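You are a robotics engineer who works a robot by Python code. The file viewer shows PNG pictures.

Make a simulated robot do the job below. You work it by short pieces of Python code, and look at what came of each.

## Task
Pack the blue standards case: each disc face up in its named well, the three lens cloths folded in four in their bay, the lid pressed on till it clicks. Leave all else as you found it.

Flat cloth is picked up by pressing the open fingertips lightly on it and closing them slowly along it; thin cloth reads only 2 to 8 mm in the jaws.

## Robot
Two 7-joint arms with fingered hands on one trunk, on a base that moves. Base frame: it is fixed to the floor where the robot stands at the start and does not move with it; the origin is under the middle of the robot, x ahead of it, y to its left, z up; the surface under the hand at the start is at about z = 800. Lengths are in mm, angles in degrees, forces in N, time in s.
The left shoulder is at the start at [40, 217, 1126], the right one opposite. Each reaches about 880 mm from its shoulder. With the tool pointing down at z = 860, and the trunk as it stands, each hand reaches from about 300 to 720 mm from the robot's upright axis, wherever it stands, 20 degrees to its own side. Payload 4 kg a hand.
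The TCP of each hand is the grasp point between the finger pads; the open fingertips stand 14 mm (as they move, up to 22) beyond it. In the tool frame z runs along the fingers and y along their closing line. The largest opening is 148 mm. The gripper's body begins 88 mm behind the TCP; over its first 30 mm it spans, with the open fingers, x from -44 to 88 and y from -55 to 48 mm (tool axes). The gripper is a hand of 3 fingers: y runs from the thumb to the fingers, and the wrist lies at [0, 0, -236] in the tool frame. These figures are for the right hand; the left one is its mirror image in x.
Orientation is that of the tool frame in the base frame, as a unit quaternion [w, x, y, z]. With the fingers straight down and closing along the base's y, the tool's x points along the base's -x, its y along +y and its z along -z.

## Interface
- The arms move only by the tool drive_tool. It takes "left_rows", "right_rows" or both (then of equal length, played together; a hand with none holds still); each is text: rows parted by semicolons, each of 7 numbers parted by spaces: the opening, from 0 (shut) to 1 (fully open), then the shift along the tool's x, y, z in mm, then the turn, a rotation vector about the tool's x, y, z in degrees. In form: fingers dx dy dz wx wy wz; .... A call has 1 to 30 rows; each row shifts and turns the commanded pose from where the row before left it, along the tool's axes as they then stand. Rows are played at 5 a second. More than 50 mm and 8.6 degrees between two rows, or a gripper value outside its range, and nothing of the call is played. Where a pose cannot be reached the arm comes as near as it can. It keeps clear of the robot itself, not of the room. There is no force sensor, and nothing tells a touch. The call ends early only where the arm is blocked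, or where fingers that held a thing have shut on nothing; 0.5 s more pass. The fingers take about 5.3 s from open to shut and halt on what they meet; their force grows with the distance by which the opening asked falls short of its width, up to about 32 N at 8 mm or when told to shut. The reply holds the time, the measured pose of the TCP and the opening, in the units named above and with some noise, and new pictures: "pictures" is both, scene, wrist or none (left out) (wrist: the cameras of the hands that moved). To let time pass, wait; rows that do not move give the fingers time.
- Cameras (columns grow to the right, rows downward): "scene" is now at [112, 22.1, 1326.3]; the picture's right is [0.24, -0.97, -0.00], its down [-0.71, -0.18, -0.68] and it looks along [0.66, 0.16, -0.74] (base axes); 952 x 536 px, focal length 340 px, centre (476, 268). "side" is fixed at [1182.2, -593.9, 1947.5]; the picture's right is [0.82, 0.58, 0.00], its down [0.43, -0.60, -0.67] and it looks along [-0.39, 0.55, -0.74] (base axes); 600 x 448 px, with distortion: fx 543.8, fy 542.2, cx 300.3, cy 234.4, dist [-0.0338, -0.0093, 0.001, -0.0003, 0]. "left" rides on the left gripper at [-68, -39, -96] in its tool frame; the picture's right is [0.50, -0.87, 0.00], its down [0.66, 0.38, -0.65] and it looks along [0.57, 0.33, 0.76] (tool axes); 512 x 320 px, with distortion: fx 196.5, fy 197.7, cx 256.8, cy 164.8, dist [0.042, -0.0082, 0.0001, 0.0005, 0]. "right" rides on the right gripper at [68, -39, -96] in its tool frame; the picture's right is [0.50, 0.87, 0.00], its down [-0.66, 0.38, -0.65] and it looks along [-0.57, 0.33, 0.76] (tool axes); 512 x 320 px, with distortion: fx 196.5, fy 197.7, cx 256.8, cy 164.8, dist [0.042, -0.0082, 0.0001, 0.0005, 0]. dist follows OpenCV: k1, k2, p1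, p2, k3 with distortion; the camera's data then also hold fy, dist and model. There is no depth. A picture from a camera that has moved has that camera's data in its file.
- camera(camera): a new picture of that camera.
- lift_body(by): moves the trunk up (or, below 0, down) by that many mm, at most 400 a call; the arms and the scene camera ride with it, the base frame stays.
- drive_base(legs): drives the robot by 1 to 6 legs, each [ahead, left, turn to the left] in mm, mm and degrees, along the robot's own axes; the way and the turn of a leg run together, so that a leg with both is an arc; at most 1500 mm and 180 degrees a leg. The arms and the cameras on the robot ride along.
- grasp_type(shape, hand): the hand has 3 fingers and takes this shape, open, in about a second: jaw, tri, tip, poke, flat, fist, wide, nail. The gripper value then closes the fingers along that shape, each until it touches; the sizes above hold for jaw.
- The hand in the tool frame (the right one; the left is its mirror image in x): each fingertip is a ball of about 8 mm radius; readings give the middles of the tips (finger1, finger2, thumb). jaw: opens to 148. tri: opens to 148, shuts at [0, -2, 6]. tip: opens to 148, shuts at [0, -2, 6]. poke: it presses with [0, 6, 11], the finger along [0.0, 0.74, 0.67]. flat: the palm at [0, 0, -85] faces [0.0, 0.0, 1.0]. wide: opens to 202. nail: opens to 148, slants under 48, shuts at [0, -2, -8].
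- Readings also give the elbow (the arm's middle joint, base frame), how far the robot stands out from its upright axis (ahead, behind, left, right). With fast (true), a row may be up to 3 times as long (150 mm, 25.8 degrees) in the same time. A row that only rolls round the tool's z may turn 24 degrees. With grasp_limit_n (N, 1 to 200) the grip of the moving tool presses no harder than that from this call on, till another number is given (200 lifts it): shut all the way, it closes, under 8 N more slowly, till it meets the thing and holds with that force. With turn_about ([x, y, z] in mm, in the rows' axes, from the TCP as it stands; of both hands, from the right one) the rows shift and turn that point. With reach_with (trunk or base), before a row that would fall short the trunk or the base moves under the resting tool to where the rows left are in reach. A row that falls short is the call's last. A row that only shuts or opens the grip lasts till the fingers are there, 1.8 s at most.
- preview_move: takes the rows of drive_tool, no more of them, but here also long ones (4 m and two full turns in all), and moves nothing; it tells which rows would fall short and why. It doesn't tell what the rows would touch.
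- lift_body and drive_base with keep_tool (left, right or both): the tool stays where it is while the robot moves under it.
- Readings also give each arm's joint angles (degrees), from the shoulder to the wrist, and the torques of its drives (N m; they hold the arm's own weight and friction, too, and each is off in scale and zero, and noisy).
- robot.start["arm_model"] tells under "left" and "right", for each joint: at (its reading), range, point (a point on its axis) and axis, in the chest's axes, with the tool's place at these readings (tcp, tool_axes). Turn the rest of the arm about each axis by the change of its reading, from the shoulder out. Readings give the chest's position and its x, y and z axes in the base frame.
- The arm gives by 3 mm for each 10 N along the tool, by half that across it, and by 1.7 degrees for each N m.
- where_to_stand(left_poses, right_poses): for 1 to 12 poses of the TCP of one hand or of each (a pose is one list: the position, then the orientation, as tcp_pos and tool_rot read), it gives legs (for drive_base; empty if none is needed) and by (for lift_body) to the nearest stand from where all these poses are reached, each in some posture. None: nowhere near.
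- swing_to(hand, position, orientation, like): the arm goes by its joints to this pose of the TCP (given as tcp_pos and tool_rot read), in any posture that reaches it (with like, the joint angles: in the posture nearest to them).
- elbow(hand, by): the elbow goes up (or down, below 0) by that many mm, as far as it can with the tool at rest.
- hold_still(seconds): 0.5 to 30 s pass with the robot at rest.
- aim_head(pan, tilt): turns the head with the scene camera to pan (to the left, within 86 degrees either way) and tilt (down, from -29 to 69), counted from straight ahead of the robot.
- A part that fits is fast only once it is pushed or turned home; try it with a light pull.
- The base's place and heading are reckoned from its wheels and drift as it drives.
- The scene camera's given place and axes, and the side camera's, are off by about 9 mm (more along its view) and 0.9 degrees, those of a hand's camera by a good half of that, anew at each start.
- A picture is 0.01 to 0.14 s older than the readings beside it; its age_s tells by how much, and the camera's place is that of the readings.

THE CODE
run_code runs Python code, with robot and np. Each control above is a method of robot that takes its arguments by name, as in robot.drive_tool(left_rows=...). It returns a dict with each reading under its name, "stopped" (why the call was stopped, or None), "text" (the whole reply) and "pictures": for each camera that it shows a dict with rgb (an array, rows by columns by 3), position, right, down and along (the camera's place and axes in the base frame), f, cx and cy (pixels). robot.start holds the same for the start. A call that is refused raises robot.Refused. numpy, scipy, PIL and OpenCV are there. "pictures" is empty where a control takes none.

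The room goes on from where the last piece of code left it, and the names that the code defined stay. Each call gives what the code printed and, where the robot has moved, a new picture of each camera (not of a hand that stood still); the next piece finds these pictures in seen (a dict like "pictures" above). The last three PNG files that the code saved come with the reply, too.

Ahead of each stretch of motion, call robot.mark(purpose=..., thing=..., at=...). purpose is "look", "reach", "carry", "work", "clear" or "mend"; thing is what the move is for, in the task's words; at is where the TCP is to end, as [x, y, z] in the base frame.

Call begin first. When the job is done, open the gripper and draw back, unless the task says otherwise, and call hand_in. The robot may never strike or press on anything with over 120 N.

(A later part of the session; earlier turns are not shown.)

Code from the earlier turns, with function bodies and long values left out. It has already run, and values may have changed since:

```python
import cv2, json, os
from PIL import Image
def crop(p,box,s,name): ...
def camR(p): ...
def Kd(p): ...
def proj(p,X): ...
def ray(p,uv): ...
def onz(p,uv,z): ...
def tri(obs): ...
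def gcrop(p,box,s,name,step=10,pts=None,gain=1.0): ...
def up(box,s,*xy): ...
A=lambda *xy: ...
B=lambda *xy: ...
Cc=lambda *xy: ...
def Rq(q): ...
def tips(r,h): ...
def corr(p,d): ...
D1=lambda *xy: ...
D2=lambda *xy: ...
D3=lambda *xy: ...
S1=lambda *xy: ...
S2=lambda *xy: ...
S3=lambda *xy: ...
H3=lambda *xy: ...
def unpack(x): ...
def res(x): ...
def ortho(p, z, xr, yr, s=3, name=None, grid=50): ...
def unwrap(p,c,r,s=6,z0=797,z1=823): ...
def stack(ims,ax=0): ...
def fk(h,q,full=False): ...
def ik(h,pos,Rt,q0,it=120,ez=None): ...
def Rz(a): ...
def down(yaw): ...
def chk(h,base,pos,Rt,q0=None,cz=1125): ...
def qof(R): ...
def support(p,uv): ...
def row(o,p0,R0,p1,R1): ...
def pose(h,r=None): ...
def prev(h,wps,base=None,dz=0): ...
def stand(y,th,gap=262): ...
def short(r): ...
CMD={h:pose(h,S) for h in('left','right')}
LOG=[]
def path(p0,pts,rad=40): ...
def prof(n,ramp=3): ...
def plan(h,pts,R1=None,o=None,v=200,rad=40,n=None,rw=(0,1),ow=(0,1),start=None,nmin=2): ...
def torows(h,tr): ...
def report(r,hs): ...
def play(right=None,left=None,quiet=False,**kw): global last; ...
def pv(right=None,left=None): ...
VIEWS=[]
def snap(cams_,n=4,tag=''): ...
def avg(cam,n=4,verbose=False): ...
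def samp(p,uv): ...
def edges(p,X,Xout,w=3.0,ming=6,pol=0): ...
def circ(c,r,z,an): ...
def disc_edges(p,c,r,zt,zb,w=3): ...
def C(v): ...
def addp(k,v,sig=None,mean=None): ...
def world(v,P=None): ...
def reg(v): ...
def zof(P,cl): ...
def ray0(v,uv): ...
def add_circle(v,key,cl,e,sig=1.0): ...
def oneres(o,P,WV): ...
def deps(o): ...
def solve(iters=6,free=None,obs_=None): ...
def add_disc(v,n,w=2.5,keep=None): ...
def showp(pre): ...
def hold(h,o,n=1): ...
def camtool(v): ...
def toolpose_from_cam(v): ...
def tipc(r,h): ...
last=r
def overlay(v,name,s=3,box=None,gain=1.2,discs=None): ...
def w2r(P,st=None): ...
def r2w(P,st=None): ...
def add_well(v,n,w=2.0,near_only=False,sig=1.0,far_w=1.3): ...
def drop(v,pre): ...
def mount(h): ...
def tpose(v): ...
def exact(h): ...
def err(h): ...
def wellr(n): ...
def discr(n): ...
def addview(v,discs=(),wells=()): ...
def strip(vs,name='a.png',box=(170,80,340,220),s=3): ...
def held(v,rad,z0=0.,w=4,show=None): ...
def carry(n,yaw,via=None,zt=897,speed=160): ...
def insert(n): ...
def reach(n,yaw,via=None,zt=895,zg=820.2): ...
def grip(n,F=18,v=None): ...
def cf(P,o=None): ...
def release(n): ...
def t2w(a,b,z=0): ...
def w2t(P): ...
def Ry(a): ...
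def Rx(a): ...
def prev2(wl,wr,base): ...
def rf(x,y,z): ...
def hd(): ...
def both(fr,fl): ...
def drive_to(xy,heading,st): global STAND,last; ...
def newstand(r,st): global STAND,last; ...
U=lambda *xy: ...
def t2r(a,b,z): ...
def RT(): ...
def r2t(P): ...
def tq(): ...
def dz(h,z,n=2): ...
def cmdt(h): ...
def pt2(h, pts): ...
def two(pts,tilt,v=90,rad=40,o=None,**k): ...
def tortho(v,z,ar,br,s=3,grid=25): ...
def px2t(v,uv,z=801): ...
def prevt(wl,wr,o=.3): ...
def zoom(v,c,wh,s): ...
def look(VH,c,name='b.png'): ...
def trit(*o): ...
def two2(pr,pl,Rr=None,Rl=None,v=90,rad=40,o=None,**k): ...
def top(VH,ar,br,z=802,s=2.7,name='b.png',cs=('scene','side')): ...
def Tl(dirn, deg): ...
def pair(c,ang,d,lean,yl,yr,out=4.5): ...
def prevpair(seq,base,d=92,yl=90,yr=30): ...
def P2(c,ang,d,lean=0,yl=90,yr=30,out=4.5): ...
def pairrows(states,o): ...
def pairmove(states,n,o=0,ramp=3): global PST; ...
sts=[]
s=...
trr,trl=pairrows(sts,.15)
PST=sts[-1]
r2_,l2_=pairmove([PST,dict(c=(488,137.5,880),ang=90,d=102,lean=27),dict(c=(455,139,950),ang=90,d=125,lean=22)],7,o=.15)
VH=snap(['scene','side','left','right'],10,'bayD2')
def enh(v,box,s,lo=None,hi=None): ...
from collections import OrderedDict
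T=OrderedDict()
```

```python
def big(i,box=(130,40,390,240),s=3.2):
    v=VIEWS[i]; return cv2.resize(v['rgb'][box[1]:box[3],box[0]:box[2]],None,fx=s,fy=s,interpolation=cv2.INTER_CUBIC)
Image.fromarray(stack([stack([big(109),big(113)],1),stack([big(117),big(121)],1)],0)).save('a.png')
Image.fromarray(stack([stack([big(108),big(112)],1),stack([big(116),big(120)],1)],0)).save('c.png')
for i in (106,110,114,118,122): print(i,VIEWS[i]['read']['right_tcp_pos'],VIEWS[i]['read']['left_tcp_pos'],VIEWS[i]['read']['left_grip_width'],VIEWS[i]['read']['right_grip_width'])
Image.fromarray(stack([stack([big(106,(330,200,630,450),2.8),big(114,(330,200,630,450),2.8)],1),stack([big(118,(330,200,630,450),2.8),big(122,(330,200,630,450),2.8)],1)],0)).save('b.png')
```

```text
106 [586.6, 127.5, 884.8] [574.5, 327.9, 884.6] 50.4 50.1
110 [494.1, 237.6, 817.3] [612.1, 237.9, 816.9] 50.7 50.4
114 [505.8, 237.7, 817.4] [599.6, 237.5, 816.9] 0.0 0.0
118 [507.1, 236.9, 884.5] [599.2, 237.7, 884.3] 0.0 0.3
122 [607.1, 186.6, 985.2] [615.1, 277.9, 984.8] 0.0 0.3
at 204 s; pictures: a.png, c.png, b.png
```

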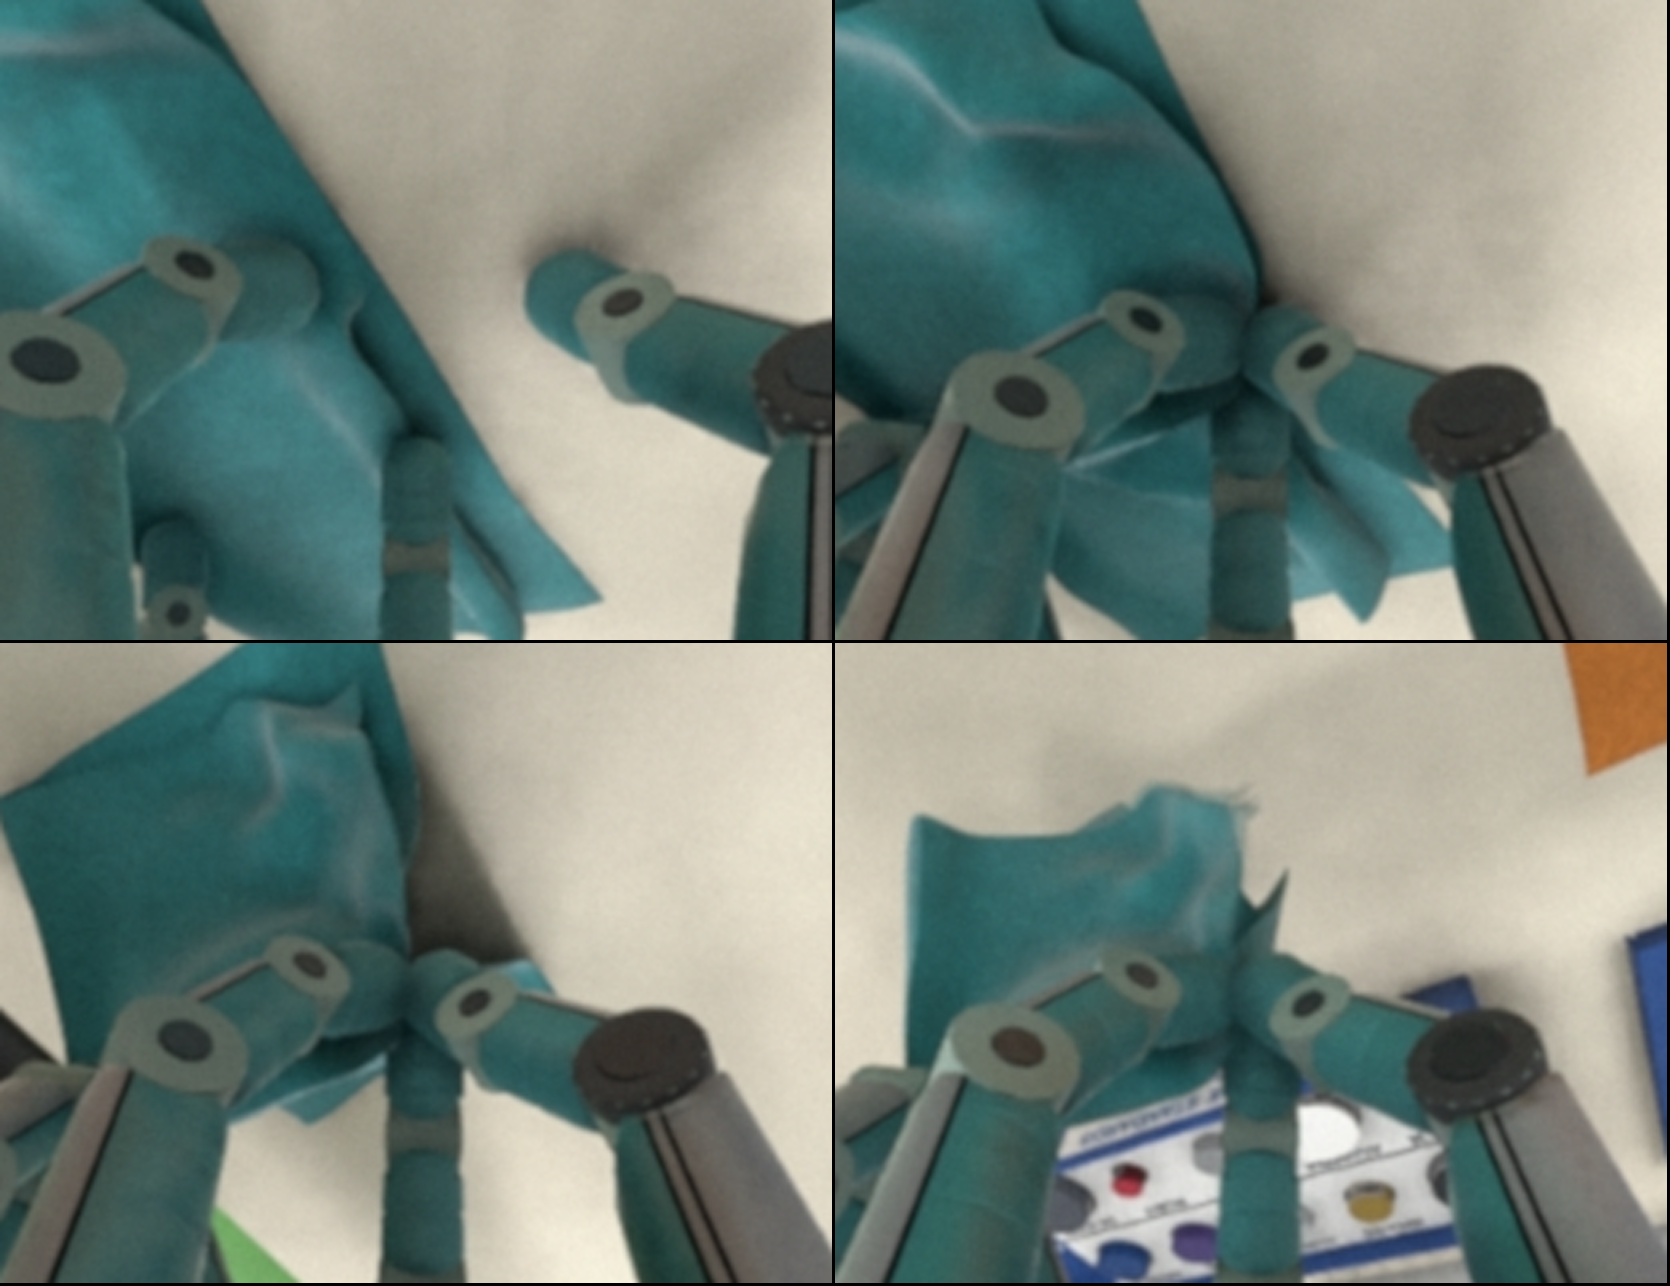

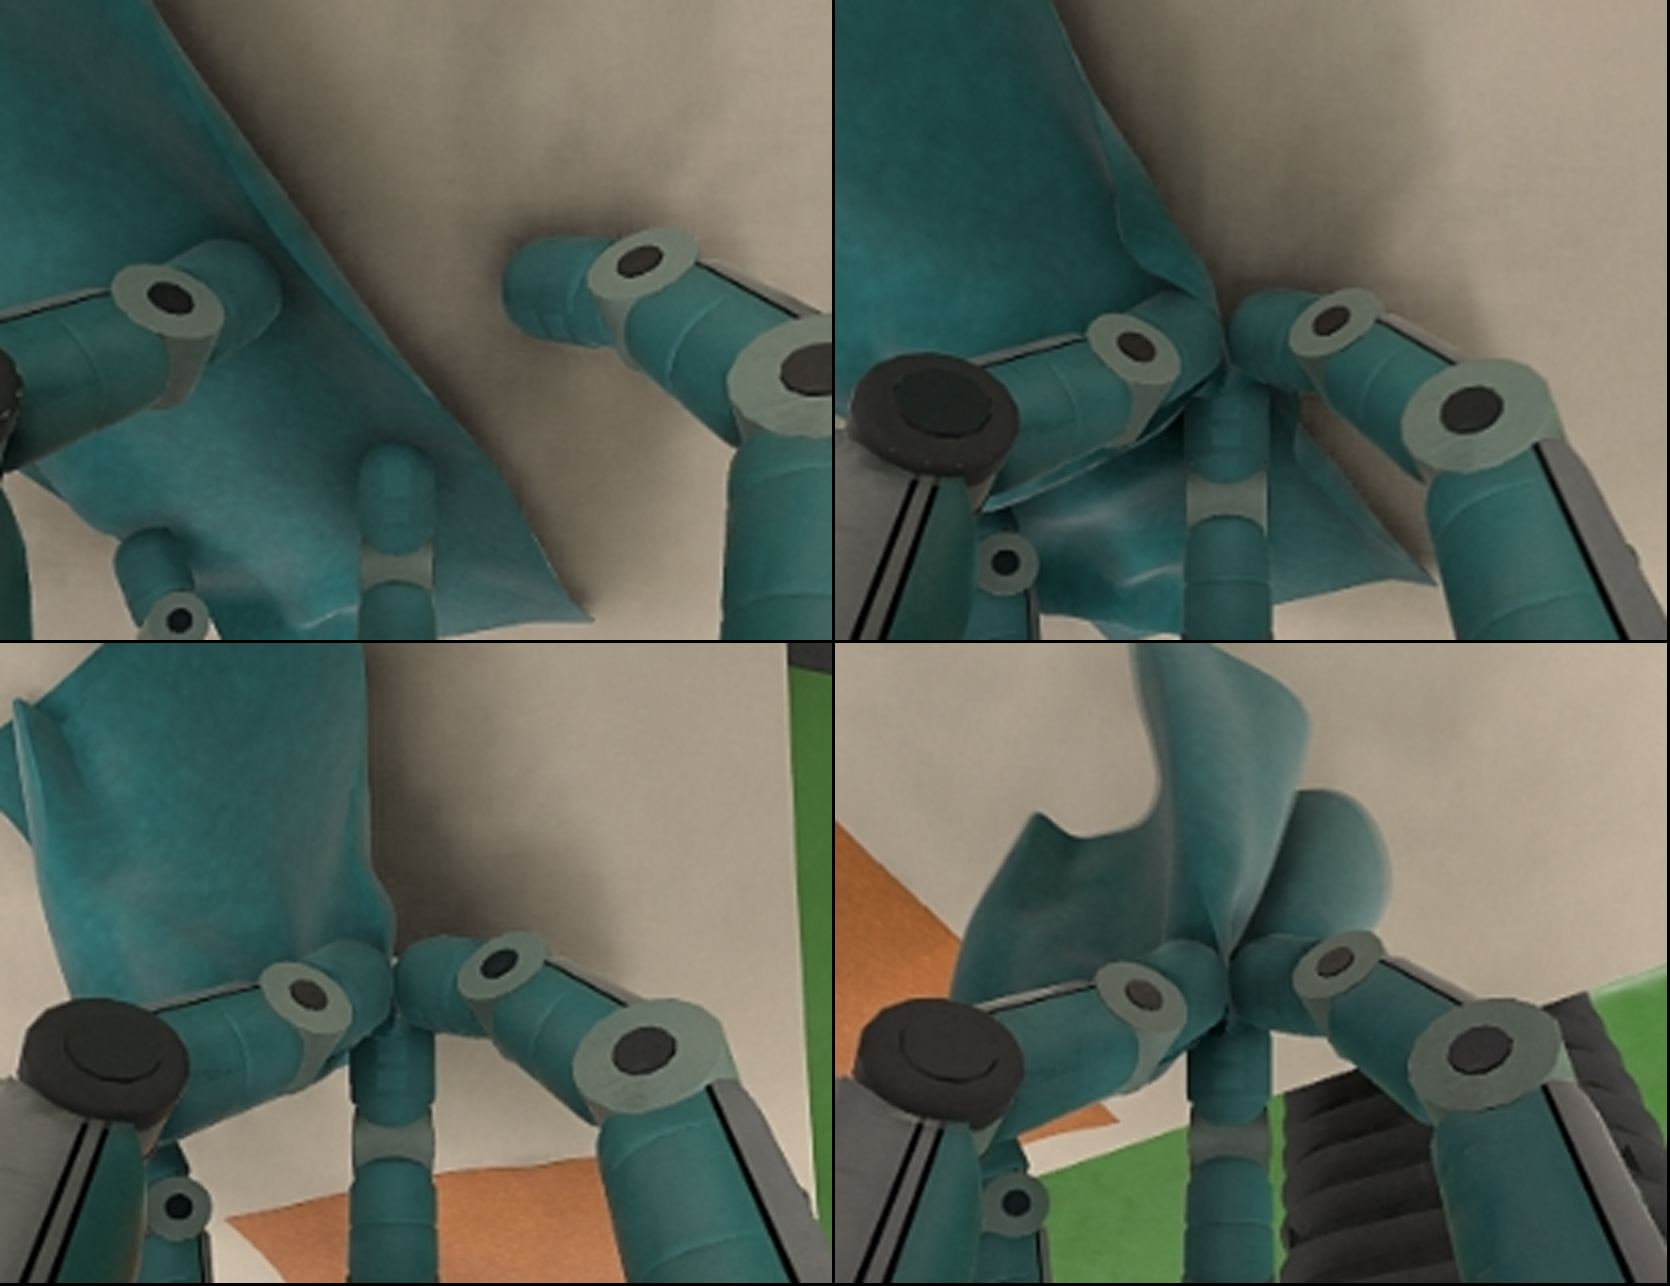

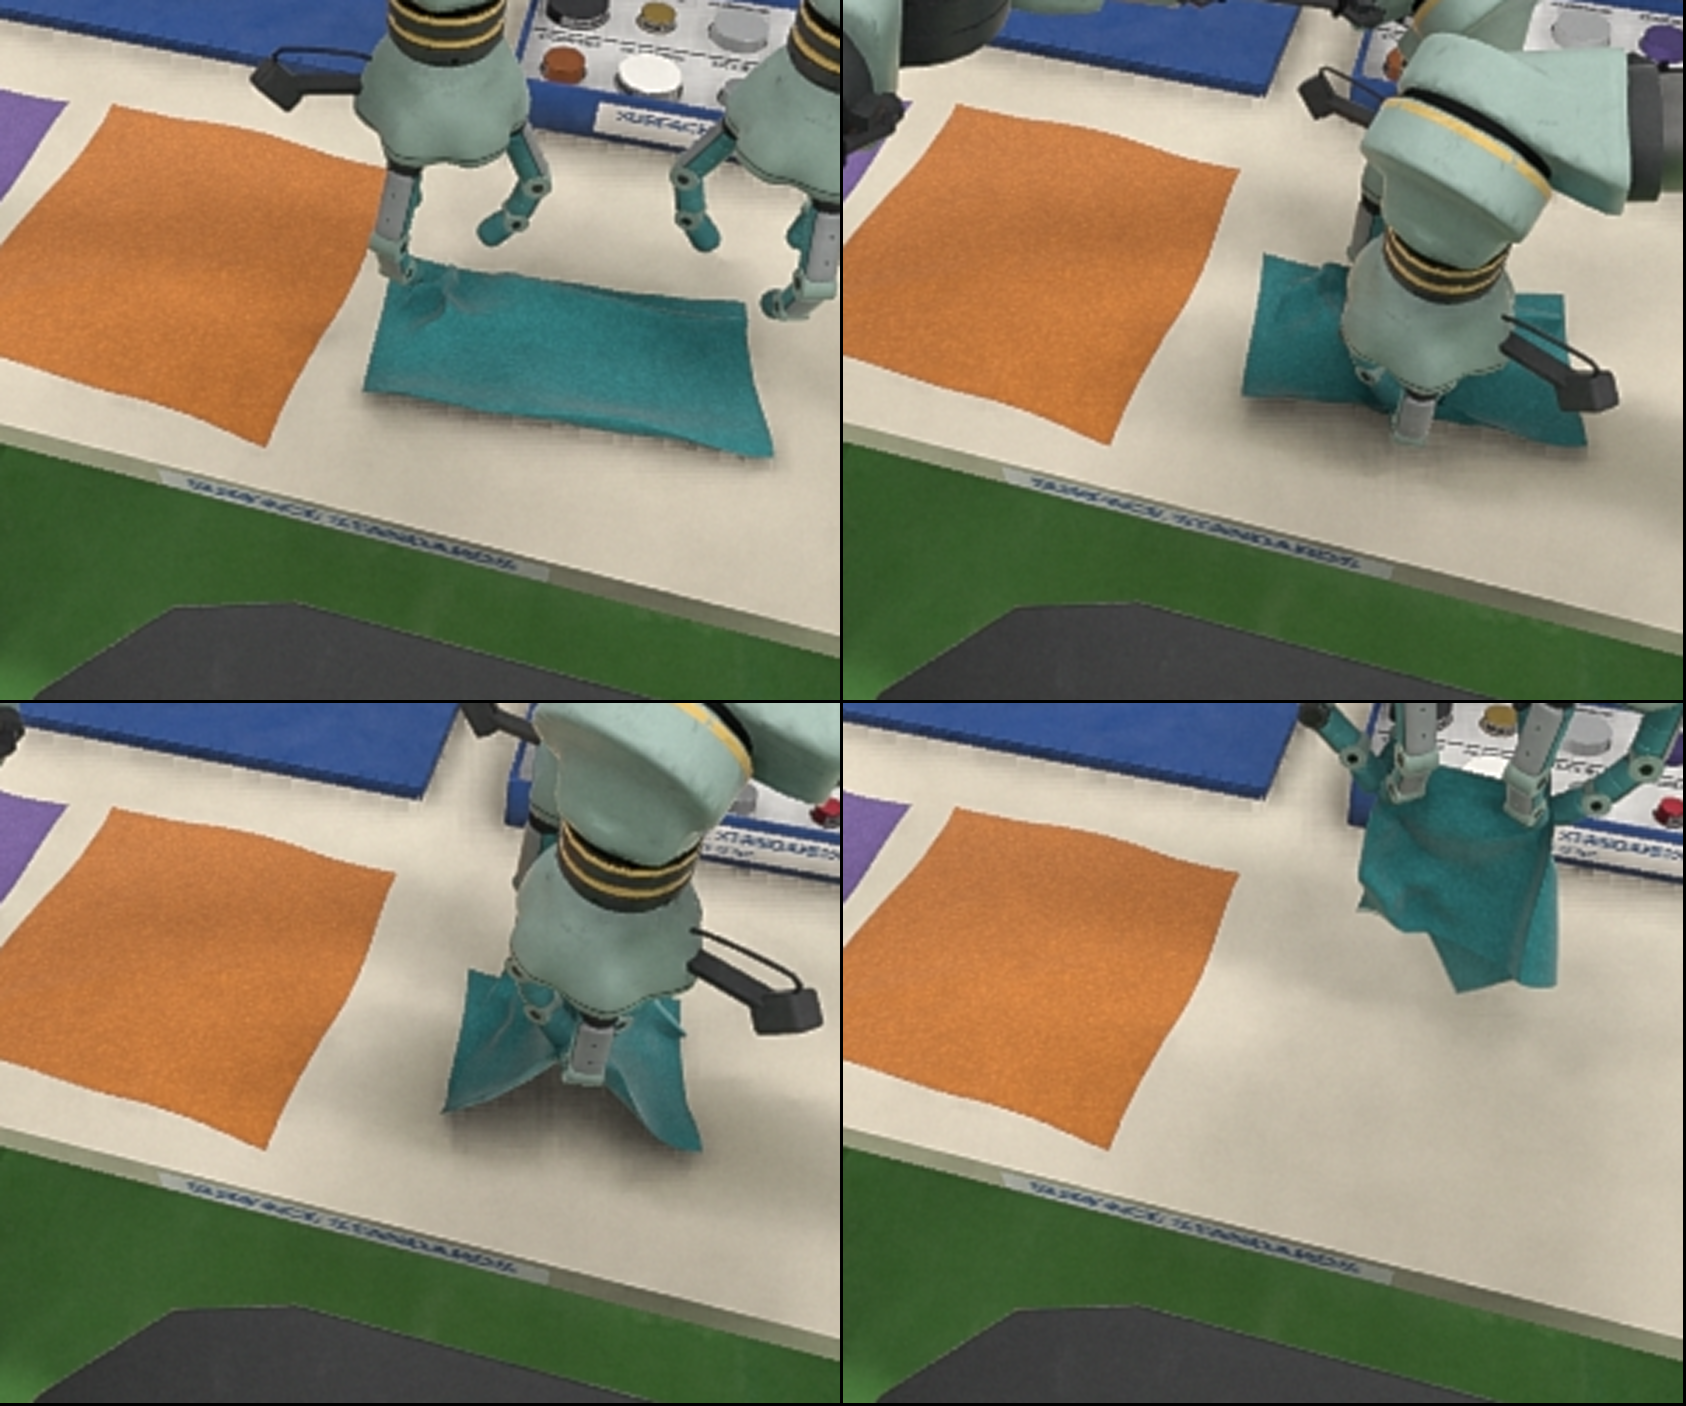

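```python
for r in LOG[-24:]:
    print(r['time'],'L',np.round(r['left_tcp_pos']),r['left_grip_width'],r['left_fingertips'],'| R',np.round(r['right_tcp_pos']),r['right_grip_width'],r['right_fingertips'])
S,Sd,L_,R_=[VH[c] for c in('scene','side','left','right')]
print('stray',trit((L_,(70+88/7,62/7)),(R_,(165+880/7,45+968/7))))
print('corner1',trit((L_,(70+1045/7,163/7)),(S,(500+135/10,200+468/10)),(Sd,(235+(1432-903)/9,350+97/9))))
print('ridge R',trit((R_,(165+582/7,45+106/7)),(S,(500+625/10,200+150/10))))
print('ridge L',trit((R_,(165+107/7,45+442/7)),(S,(500+185/10,200+135/10))))
print('cone',trit((L_,(70+305/7,700/7)),(S,(500+770/10,200+480/10))))
```

```text
128.5 L [499. 849. 976.] 147.8 [[-71.1, 41.5, 6.3], [71.7, 41.0, 6.6], [0.2, -82.4, 5.8]] | R [805. 251. 851.] 25.8 [[21.2, 12.3, 6.6], [-18.0, 11.6, 5.6], [-0.4, -19.7, 5.7]]
130.1 L [499. 849. 976.] 147.8 [[-71.1, 41.5, 6.3], [71.7, 41.0, 6.6], [0.2, -82.4, 5.8]] | R [806. 251. 850.] 45.6 [[25.5, 17.0, 5.0], [-24.7, 15.6, 6.1], [-0.1, -30.1, 6.4]]
135.4 L [610. 718. 906.] 44.8 [[-26.2, 14.6, 6.0], [26.2, 14.9, 5.5], [-0.2, -30.9, 6.7]] | R [712. 533. 905.] 46.5 [[27.9, 16.7, 6.1], [-26.9, 15.6, 5.8], [-0.2, -31.5, 6.7]]
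137.8 L [644. 334. 907.] 44.8 [[-26.2, 14.6, 6.0], [26.2, 14.9, 5.5], [-0.2, -30.9, 6.7]] | R [629. 124. 905.] 46.5 [[27.9, 16.7, 6.1], [-26.9, 15.6, 5.8], [-0.2, -31.5, 6.7]]
139.6 L [674. 328. 819.] 44.8 [[-26.2, 14.6, 6.0], [26.2, 14.9, 5.5], [-0.2, -30.9, 6.7]] | R [660. 133. 820.] 46.5 [[27.9, 16.7, 6.1], [-26.9, 15.6, 5.8], [-0.2, -31.5, 6.7]]
140.5 L [673. 328. 816.] 44.8 [[-26.2, 14.6, 6.0], [26.2, 14.9, 5.5], [-0.2, -30.9, 6.7]] | R [660. 133. 816.] 46.8 [[27.0, 15.6, 6.4], [-26.9, 15.6, 5.8], [-0.2, -31.5, 6.7]]
141.4 L [674. 328. 815.] 46.8 [[-25.7, 15.4, 4.7], [26.2, 14.9, 5.5], [-0.2, -30.9, 6.7]] | R [660. 134. 816.] 46.2 [[26.5, 15.0, 5.7], [-26.4, 15.0, 6.0], [-0.1, -30.3, 5.7]]
144.2 L [674. 328. 816.] 3.9 [[-9.3, 7.8, 6.7], [9.1, 5.8, -0.7], [0.1, -5.2, 5.5]] | R [660. 134. 815.] 5.3 [[5.1, 6.9, 5.8], [-6.6, 3.0, -1.5], [0.0, -5.2, 5.2]]
149.6 L [606. 334. 890.] 3.9 [[-6.5, 9.1, 6.3], [9.1, 5.8, -0.7], [-0.2, -4.6, 5.1]] | R [588. 139. 890.] 3.1 [[4.5, 8.2, 6.1], [-7.5, 3.0, -0.3], [-0.1, -5.2, 5.7]]
152.5 L [503. 344. 834.] 3.9 [[-6.5, 9.1, 6.3], [9.1, 5.8, -0.7], [-0.2, -4.6, 5.1]] | R [486. 149. 834.] 3.1 [[4.5, 8.2, 6.1], [-7.5, 3.0, -0.3], [-0.1, -5.2, 5.7]]
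156.6 L [ 670.  328. 1048.] 3.6 [[-6.5, 9.1, 6.3], [9.1, 5.8, -0.7], [-0.2, -4.6, 5.1]] | R [ 652.  134. 1048.] 2.8 [[4.5, 8.2, 6.1], [-7.3, 2.8, -1.4], [-0.1, -5.2, 5.7]]
160.7 L [504. 325. 888.] 3.6 [[-6.5, 9.1, 6.3], [9.1, 5.8, -0.7], [-0.2, -4.6, 5.1]] | R [486. 129. 904.] 2.8 [[4.5, 8.2, 6.1], [-7.3, 2.8, -1.4], [-0.1, -5.2, 5.7]]
163.7 L [575. 328. 824.] 3.6 [[-6.5, 9.1, 6.3], [9.1, 5.8, -0.7], [-0.2, -4.6, 5.1]] | R [587. 128. 824.] 2.8 [[4.5, 8.2, 6.1], [-7.3, 2.8, -1.4], [-0.1, -5.2, 5.7]]
164.7 L [574. 328. 824.] 51.0 [[-28.9, 16.3, 5.8], [29.7, 17.1, 6.6], [-0.5, -33.5, 6.0]] | R [587. 128. 824.] 51.0 [[29.4, 17.0, 6.4], [-29.0, 16.3, 6.1], [-0.3, -32.8, 6.6]]
166.3 L [574. 328. 885.] 50.4 [[-28.9, 16.3, 5.8], [29.7, 17.1, 6.6], [-0.5, -33.5, 6.0]] | R [587. 128. 885.] 50.1 [[29.2, 15.5, 5.4], [-29.0, 16.3, 6.1], [-0.3, -32.8, 6.6]]
169.4 L [611. 237. 823.] 50.4 [[-28.9, 16.3, 5.8], [29.7, 17.1, 6.6], [-0.5, -33.5, 6.0]] | R [495. 237. 823.] 50.1 [[29.2, 15.5, 5.4], [-29.0, 16.3, 6.1], [-0.3, -32.8, 6.6]]
170.2 L [612. 238. 817.] 50.7 [[-28.9, 16.3, 5.8], [29.7, 17.1, 6.6], [0.5, -33.2, 5.4]] | R [494. 238. 817.] 50.4 [[26.9, 16.2, 4.5], [-29.0, 16.3, 6.1], [-0.3, -32.8, 6.6]]
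173.1 L [600. 238. 817.] 0.0 [[-8.9, 6.3, 7.4], [9.1, 6.3, 6.7], [-0.2, -4.9, 6.8]] | R [506. 238. 817.] 0.0 [[7.9, 3.7, 7.1], [-9.0, 4.1, 7.1], [-0.2, -10.2, 7.3]]
178.2 L [599. 238. 884.] 0.0 [[-8.1, 6.0, 5.6], [7.7, 2.8, 4.7], [-0.2, -4.1, 6.0]] | R [507. 237. 884.] 0.3 [[8.6, 3.7, 6.1], [-7.5, 3.7, 5.9], [0.0, -7.7, 5.8]]
183.1 L [615. 278. 985.] 0.0 [[-5.8, 9.2, 6.1], [8.4, 1.4, 5.1], [-0.2, -4.1, 6.0]] | R [607. 187. 985.] 0.3 [[8.6, 3.7, 6.1], [-6.6, 3.3, 6.1], [0.0, -7.7, 5.8]]
188.2 L [680. -90. 985.] 0.0 [[-5.8, 9.2, 6.1], [8.4, 1.4, 5.1], [-0.2, -4.1, 6.0]] | R [ 662. -180.  984.] 0.3 [[8.6, 3.7, 6.1], [-6.6, 3.3, 6.1], [0.0, -7.7, 5.8]]
198.1 L [822. -95. 870.] 0.0 [[-2.4, 10.3, 4.9], [9.0, 0.2, 5.0], [-0.2, -4.1, 6.0]] | R [ 814. -187.  870.] 0.3 [[8.6, 3.7, 6.1], [-6.6, 3.3, 6.1], [0.0, -7.7, 5.8]]
201.0 L [877. -99. 847.] 0.0 [[-2.4, 10.3, 4.9], [9.8, 0.3, 4.7], [-0.3, -3.3, 6.0]] | R [ 869. -194.  847.] 0.3 [[8.6, 3.7, 6.1], [-6.6, 3.3, 6.1], [0.0, -7.7, 5.8]]
204.3 L [838. -79. 950.] 22.1 [[-17.3, 8.7, 6.1], [15.6, 9.9, 5.8], [0.0, -19.1, 5.6]] | R [ 827. -204.  951.] 22.7 [[17.2, 10.1, 5.7], [-15.5, 9.7, 5.8], [0.3, -18.7, 5.5]]
stray (array([367.5, 107. , 810. ]), np.float64(0.8))
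corner1 (array([433.8, 191.5, 806.9]), np.float64(0.5))
ridge R (array([526.7,  84.1, 836.9]), np.float64(0.5))
ridge L (array([522.3, 187.3, 833.5]), np.float64(0.6))
cone (array([421.8,  56.4, 832.4]), np.float64(0.3))
at 204 s; pictures: none, as the robot has not moved
```

```python
Lp=lambda x,y:(L_,(70+(x+.5)/7-.5,(y+.5)/7-.5)); Sp=lambda x,y:(S,(500+(x+.5)/10-.5,200+(y+.5)/10-.5)); Rp=lambda x,y:(R_,(165+(x+.5)/7-.5,45+(y+.5)/7-.5)); Dp=lambda x,y:(Sd,(235+(x-903+.5)/9-.5,350+(y+.5)/9-.5))
print('hem kink',trit(Lp(725,372),Rp(500,800)),trit(Lp(725,372),Sp(395,495)),trit(Lp(725,372),Sp(330,460)))
print('side end',trit(Lp(1215,435),Sp(145,335),Dp(1530,148)))
print('K2',trit(Lp(940,205),Rp(410,815)),trit(Lp(940,205),Dp(1400,125)))
print('hem pleat',trit(Lp(410,575),Sp(620,535),Dp(1095,325)))
def epi(v1,uv,v2,zs):
    q=world(reg(v2)); return [np.round(proj(q,onz(world(reg(v1)),uv,z))[0],1) for z in zs]
for z in (805,812,820,828): print(z,np.round(px2t(*Lp(940,205),z),0),np.round(px2t(*Lp(725,372),z),0),np.round(px2t(*Lp(1000,445),z),0))
ims=[stack([tortho(VH[c],z,(400,500),(110,215),4.2,25) for c in('scene','side','left','right')],1) for z in (808,816,824)]
Image.fromarray(np.clip(stack(ims,0).astype(float)*1.4,0,255).astype(np.uint8)).save('a.png')
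Image.fromarray(stack([big(131,(60,90,460,320),3.5),big(104,(60,90,460,320),3.5)],0)).save('b.png')
```

```text
hem kink (array([428.1, 151.1, 829.4]), np.float64(8.8)) (array([429.7, 135. , 809.6]), np.float64(1.8)) (array([420.1, 149.2, 829.6]), np.float64(1.6))
side end (array([466.6, 193. , 820.6]), np.float64(1.8))
K2 (array([431.7, 181. , 813.4]), np.float64(5.3)) (array([430.6, 178.9, 809.1]), np.float64(2.7))
hem pleat (array([416.9,  85.2, 822.4]), np.float64(3.9))
805 [[430. 176.]] [[430. 134.]] [[461. 160.]]
812 [[428. 178.]] [[428. 138.]] [[457. 163.]]
820 [[425. 181.]] [[425. 142.]] [[453. 166.]]
828 [[422. 184.]] [[422. 147.]] [[449. 170.]]
at 204 s; pictures: a.png, b.png
```

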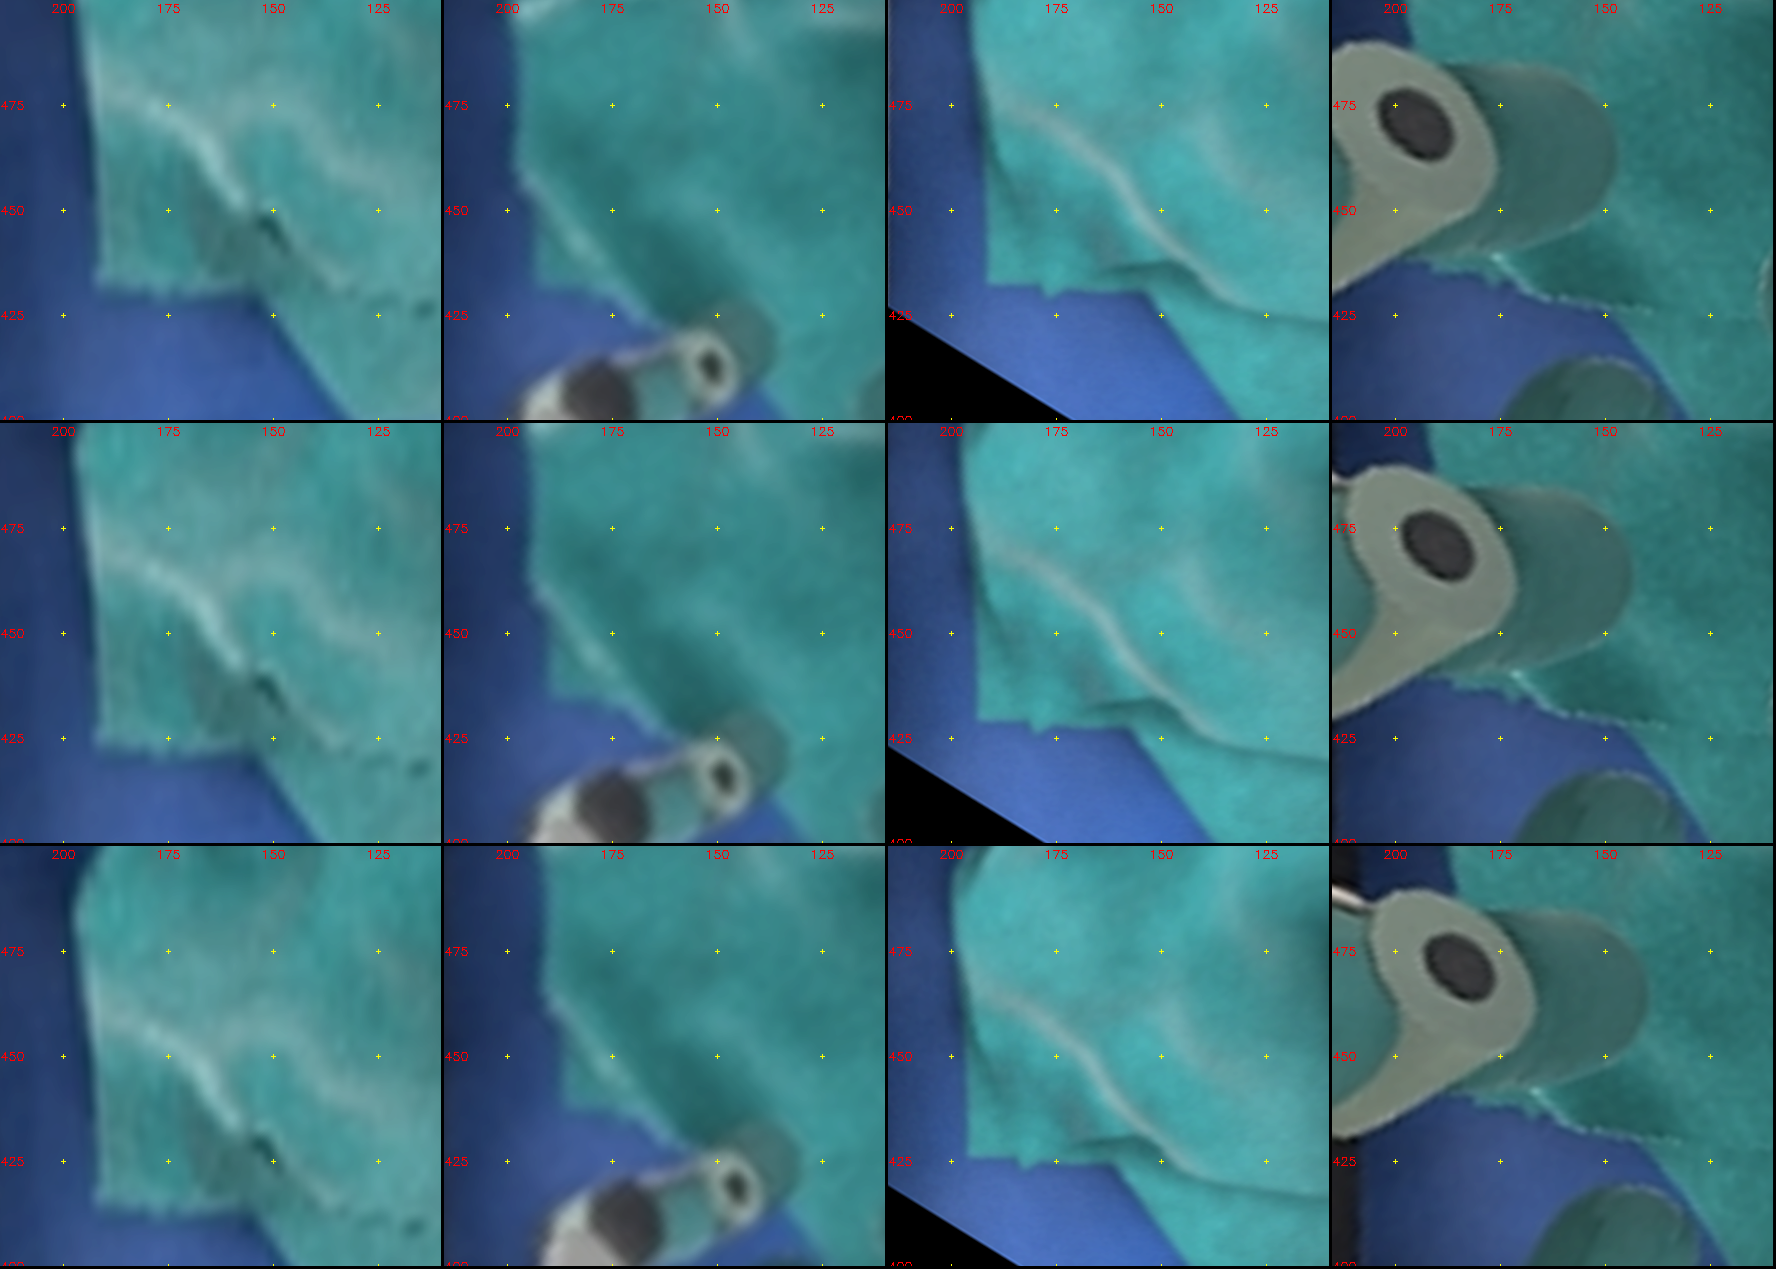

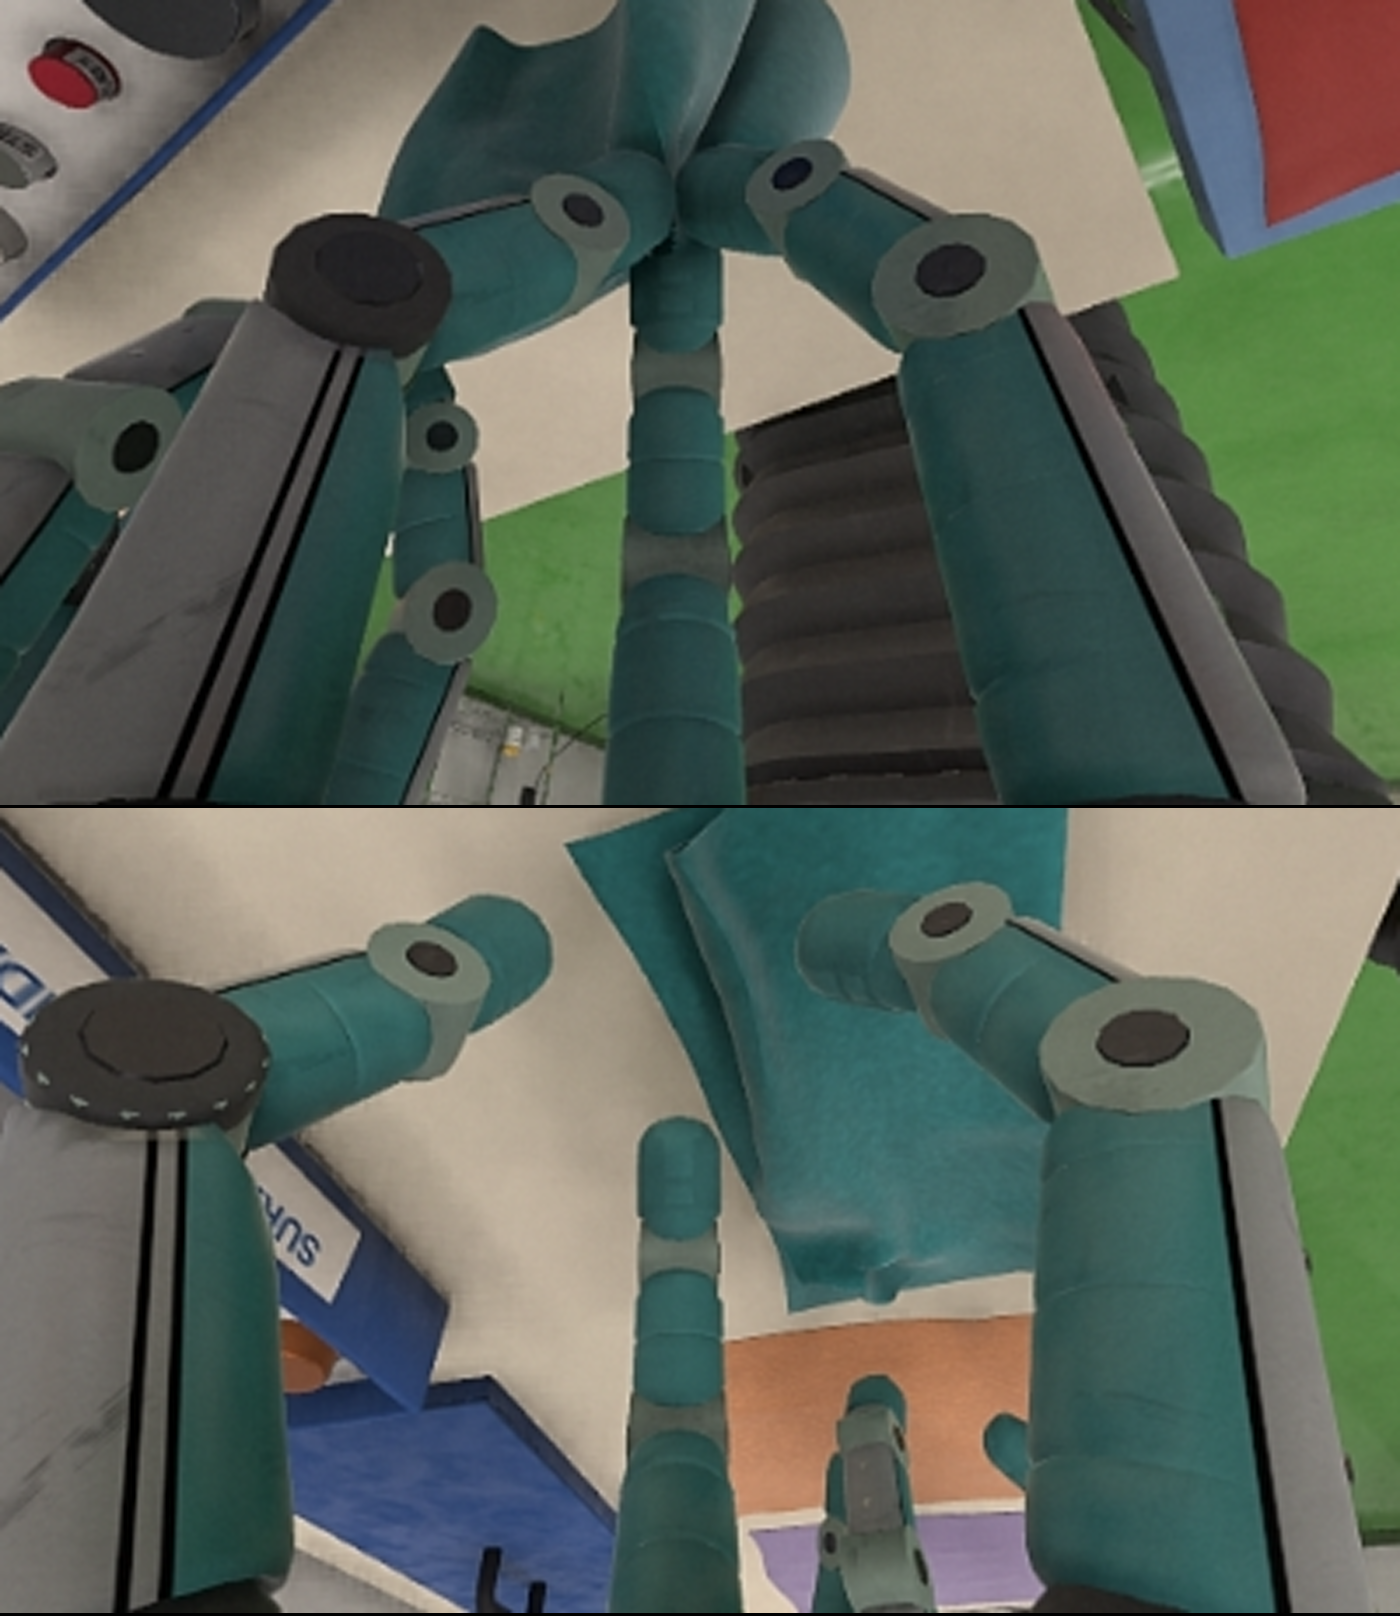

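```python
def toolray(v,uv):
    q=v; p,R=tpose(v); X=onz(q,uv,q['position'][2]-100) if True else None
    d=X-q['position']; d/=np.linalg.norm(d)
    if d@q['along']<0: d=-d
    return R.T@(q['position']-p),R.T@d
def onplane(v,uv,dirn,off):
    o,d=toolray(v,uv); e=np.array([np.cos(np.radians(dirn)),np.sin(np.radians(dirn)),0]); nrm=np.array([-e[1],e[0],0]); 
    if nrm@o<0: nrm=-nrm
    t=(off-nrm@o)/(nrm@d); X=o+t*d; return np.round([X@e,X[2]],1)
U=lambda x,y:(60+(x+.5)/3.5-.5,90+(y+.5)/3.5-.5)
for nm,i,pts in(('shut',131,[(792,170),(950,268),(1240,790),(1300,790),(582,210),(368,265)]),('50',104,[(945,110),(1142,230),(1280,790),(1390,790),(432,150),(152,230)])):
    v=VIEWS[i]
    print(nm,'f1 distal',onplane(v,U(*pts[0]),30,8.5),'mid',onplane(v,U(*pts[1]),30,10.5),'prox',onplane(v,U(*pts[2]),30,9),onplane(v,U(*pts[3]),30,9),'thumb',onplane(v,U(*pts[4]),270,8.5),onplane(v,U(*pts[5]),270,14))
```

```text
Traceback (most recent call last):
  File "code79", line 13, in <module>
    print(nm,'f1 distal',onplane(v,U(*pts[0]),30,8.5),'mid',onplane(v,U(*pts[1]),30,10.5),'prox',onplane(v,U(*pts[2]),30,9),onplane(v,U(*pts[3]),30,9),'thumb',onplane(v,U(*pts[4]),270,8.5),onplane(v,U(*pts[5]),270,14))
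                         ~~~~~~~^^^^^^^^^^^^^^^^^^^^^
  File "code79", line 7, in onplane
    o,d=toolray(v,uv); e=np.array([np.cos(np.radians(dirn)),np.sin(np.radians(dirn)),0]); nrm=np.array([-e[1],e[0],0]);
        ~~~~~~~^^^^^^
  File "code79", line 5, in toolray
    return R.T@(q['position']-p),R.T@d
                                 ~~~^~
ValueError: matmul: Input operand 1 has a mismatch in its core dimension 0, with gufunc signature (n?,k),(k,m?)->(n?,m?) (size 1 is different from 3)
at 204 s; pictures: none, as the robot has not moved
```

```python
def toolray(v,uv):
    q=v; p,R=tpose(v); X=np.ravel(onz(q,uv,q['position'][2]-100))
    d=X-q['position']; d/=np.linalg.norm(d)
    if d@q['along']<0: d=-d
    return R.T@(q['position']-p),R.T@d
for nm,i,pts in(('shut',131,[(792,170),(950,268),(1240,790),(1300,790),(582,210),(368,265)]),('50',104,[(945,110),(1142,230),(1280,790),(1390,790),(432,150),(152,230)])):
    v=VIEWS[i]
    print(nm,'f1 distal',onplane(v,U(*pts[0]),30,8.5),'mid',onplane(v,U(*pts[1]),30,10.5),'prox',onplane(v,U(*pts[2]),30,9),onplane(v,U(*pts[3]),30,9),'thumb',onplane(v,U(*pts[4]),270,8.5),onplane(v,U(*pts[5]),270,14))
```

```text
shut f1 distal [23.3 -7. ] mid [ 38.6 -40.4] prox [ 41.4 -85.2] [ 44.1 -85.5] thumb [ 22.6 -16.7] [ 43.5 -46.2]
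50 f1 distal [46.1 -9.6] mid [ 55.4 -44.6] prox [ 43.2 -85.4] [ 47.9 -85.8] thumb [ 43.8 -18. ] [ 59.1 -50.8]
at 204 s; pictures: none, as the robot has not moved
```

```python
for h in('left','right'): CMD[h]=(CMD[h][0]+np.array([0,3.3,0]),CMD[h][1])
def tips_t(p,R,w,h):
    r=8+.5*w; T=np.array([[r*.866,r*.5,6],[-r*.866,r*.5,6],[0,-r,6]]); return np.array(p)+T@R.T
def two_low(M,zb,dirn,lean,psi,w):
    """TCP pose so that the two low fingertips have their midpoint over M and their undersides at zb"""
    R=Tl(dirn,lean)@down(psi); T=tips_t((0,0,0),R,w,'left'); i=np.argsort(T[:,2])[:2]; m=T[i].mean(0)
    return np.array([M[0]-m[0],M[1]-m[1],zb+9-m[2]]),R
for lean in (8,11,14,17):
    p,R=two_low((447.5,169),807.5,141,lean,171,35)
    print(lean,p.round(1),prevt([(p,R)],[((250,-10,990),Ry(-10)@down(120))]))
p,R=two_low((447.5,169),807.5,141,14,171,35); print(tips_t(p,R,35,'left').round(1))
for z,lean in((1170,0),(1170,20),(1170,40),(1200,45)):
    print(z,lean,prevt([(p,R),((400,180,1050),Tl(150,20)@down(171)),((250,250,z),Tl(150,lean)@down(171))],[((250,-10,990),Ry(-10)@down(120))]*3))
```

```text
8 [456.7 161.6 824.2] ['left hand would fall short: row 1 (row 1: the arm is stretched; short by 21.0 mm and 3.0 degrees; no clear posture reaches the last pose from here; it does with the base 100.0 mm ahead and 0.0 to the left; it does with the tool tu']
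11 [456.3 161.8 824.8] ['left hand would fall short: row 1 (row 1: the arm is stretched; short by 6.0 mm and 1.0 degrees; the last pose is in reach with the trunk moved by -50.0 mm; with reach_with the robot looks for a place from which the rows are in re']
14 [456.  162.1 825.4] ['every row is in reach']
17 [455.6 162.4 826. ] ['every row is in reach']
[[476.3 145.6 825.8]
 [433.6 151.8 816.5]
 [461.4 186.2 816.5]]
1170 0 ['every row is in reach']
1170 20 ['every row is in reach']
1170 40 ['every row is in reach']
1200 45 ['every row is in reach']
at 204 s; pictures: scene, side
```

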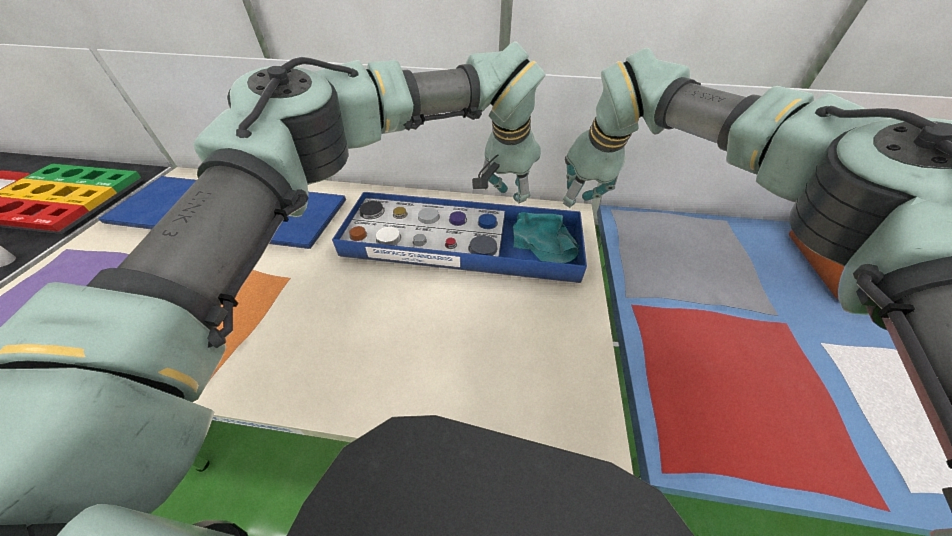

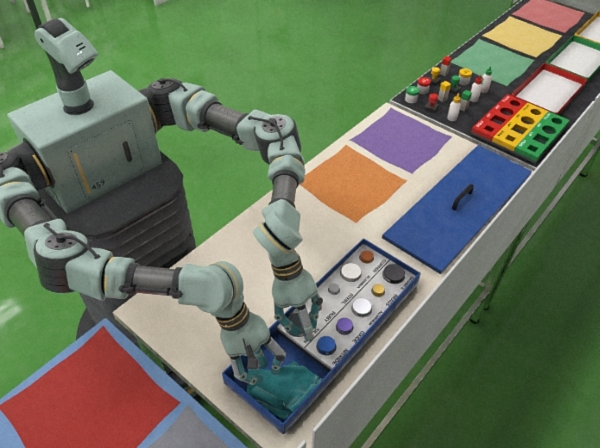

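```python
p,R=two_low((447.5,169),807.5,141,15,171,35)
robot.mark(purpose='mend',thing='teal lens cloth',at=[float(x) for x in t2r(*p)])
trr,trl=both(lambda n:plan('right',[t2r(380,10,985),t2r(250,-20,985)],RT()@Ry(-10)@down(120),o=35/148,v=220,n=n),
             lambda n:plan('left',[t2r(*(p+[-4,6,75])),t2r(*(p+[0,0,24]))],RT()@R,o=35/148,v=110,n=n,rw=(0,.8)))
print(len(trr),pv(trr,trl))
play(trr,trl)
VH=snap(['scene','side','left'],5,'redoA')
def showtips(v,h,dz,name='c.png',box=(130,40,390,240),s=5,extra=[]):
    q=world(reg(v)); pp,RR=tpose(v); T=np.array(last[h+'_fingertips'])@RR.T+pp
    Tt=[r2t(x) for x in T]; print('tips',np.round(Tt,1).tolist())
    X=[t2w(t[0],t[1],t[2]-dz-8) for t in Tt]+[t2w(*e) for e in extra]
    gcrop(v,box,s,name,pts=proj(q,np.array(X)),gain=1.3)
showtips(VH['left'],'left',24)
look(VH,(440,150,830),'b.png'); print(err('left'))
```

```text
9 every row is in reach
right t 207.4 tcp [ 614.5 -284.3  985.8] err [0.1 0.3 0.8] [-0.1 -0.   0.1] w 34.4 tips [[22.0, 12.9, 5.9], [-21.5, 13.4, 6.0], [0.0, -25.0, 6.2]] q [114, 35, -108, 104, -108, 92, 3]
left t 207.4 tcp [ 835.8 -121.3  849.7] err [-0.1  0.5  0.1] [-0.1  0.   0.1] w 34.2 tips [[-22.2, 13.1, 6.5], [22.3, 12.5, 6.4], [-0.1, -25.6, 5.4]] q [88, 4, -97, 38, -110, 81, 99]
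["left joints allow a turn about the tool's z of: [270.0, -80.0]", "right joints allow a turn about the tool's z of: [200.0, -170.0]"]
tips [[432.2, 152.5, 839.9], [475.3, 147.2, 849.8], [459.8, 187.6, 840.8]]
scene box (407, 138) s 4
side box (208, 288) s 5
[-1.2  1.3 -0.2]
at 207 s; pictures: scene, right, left, side, c.png, b.png
```

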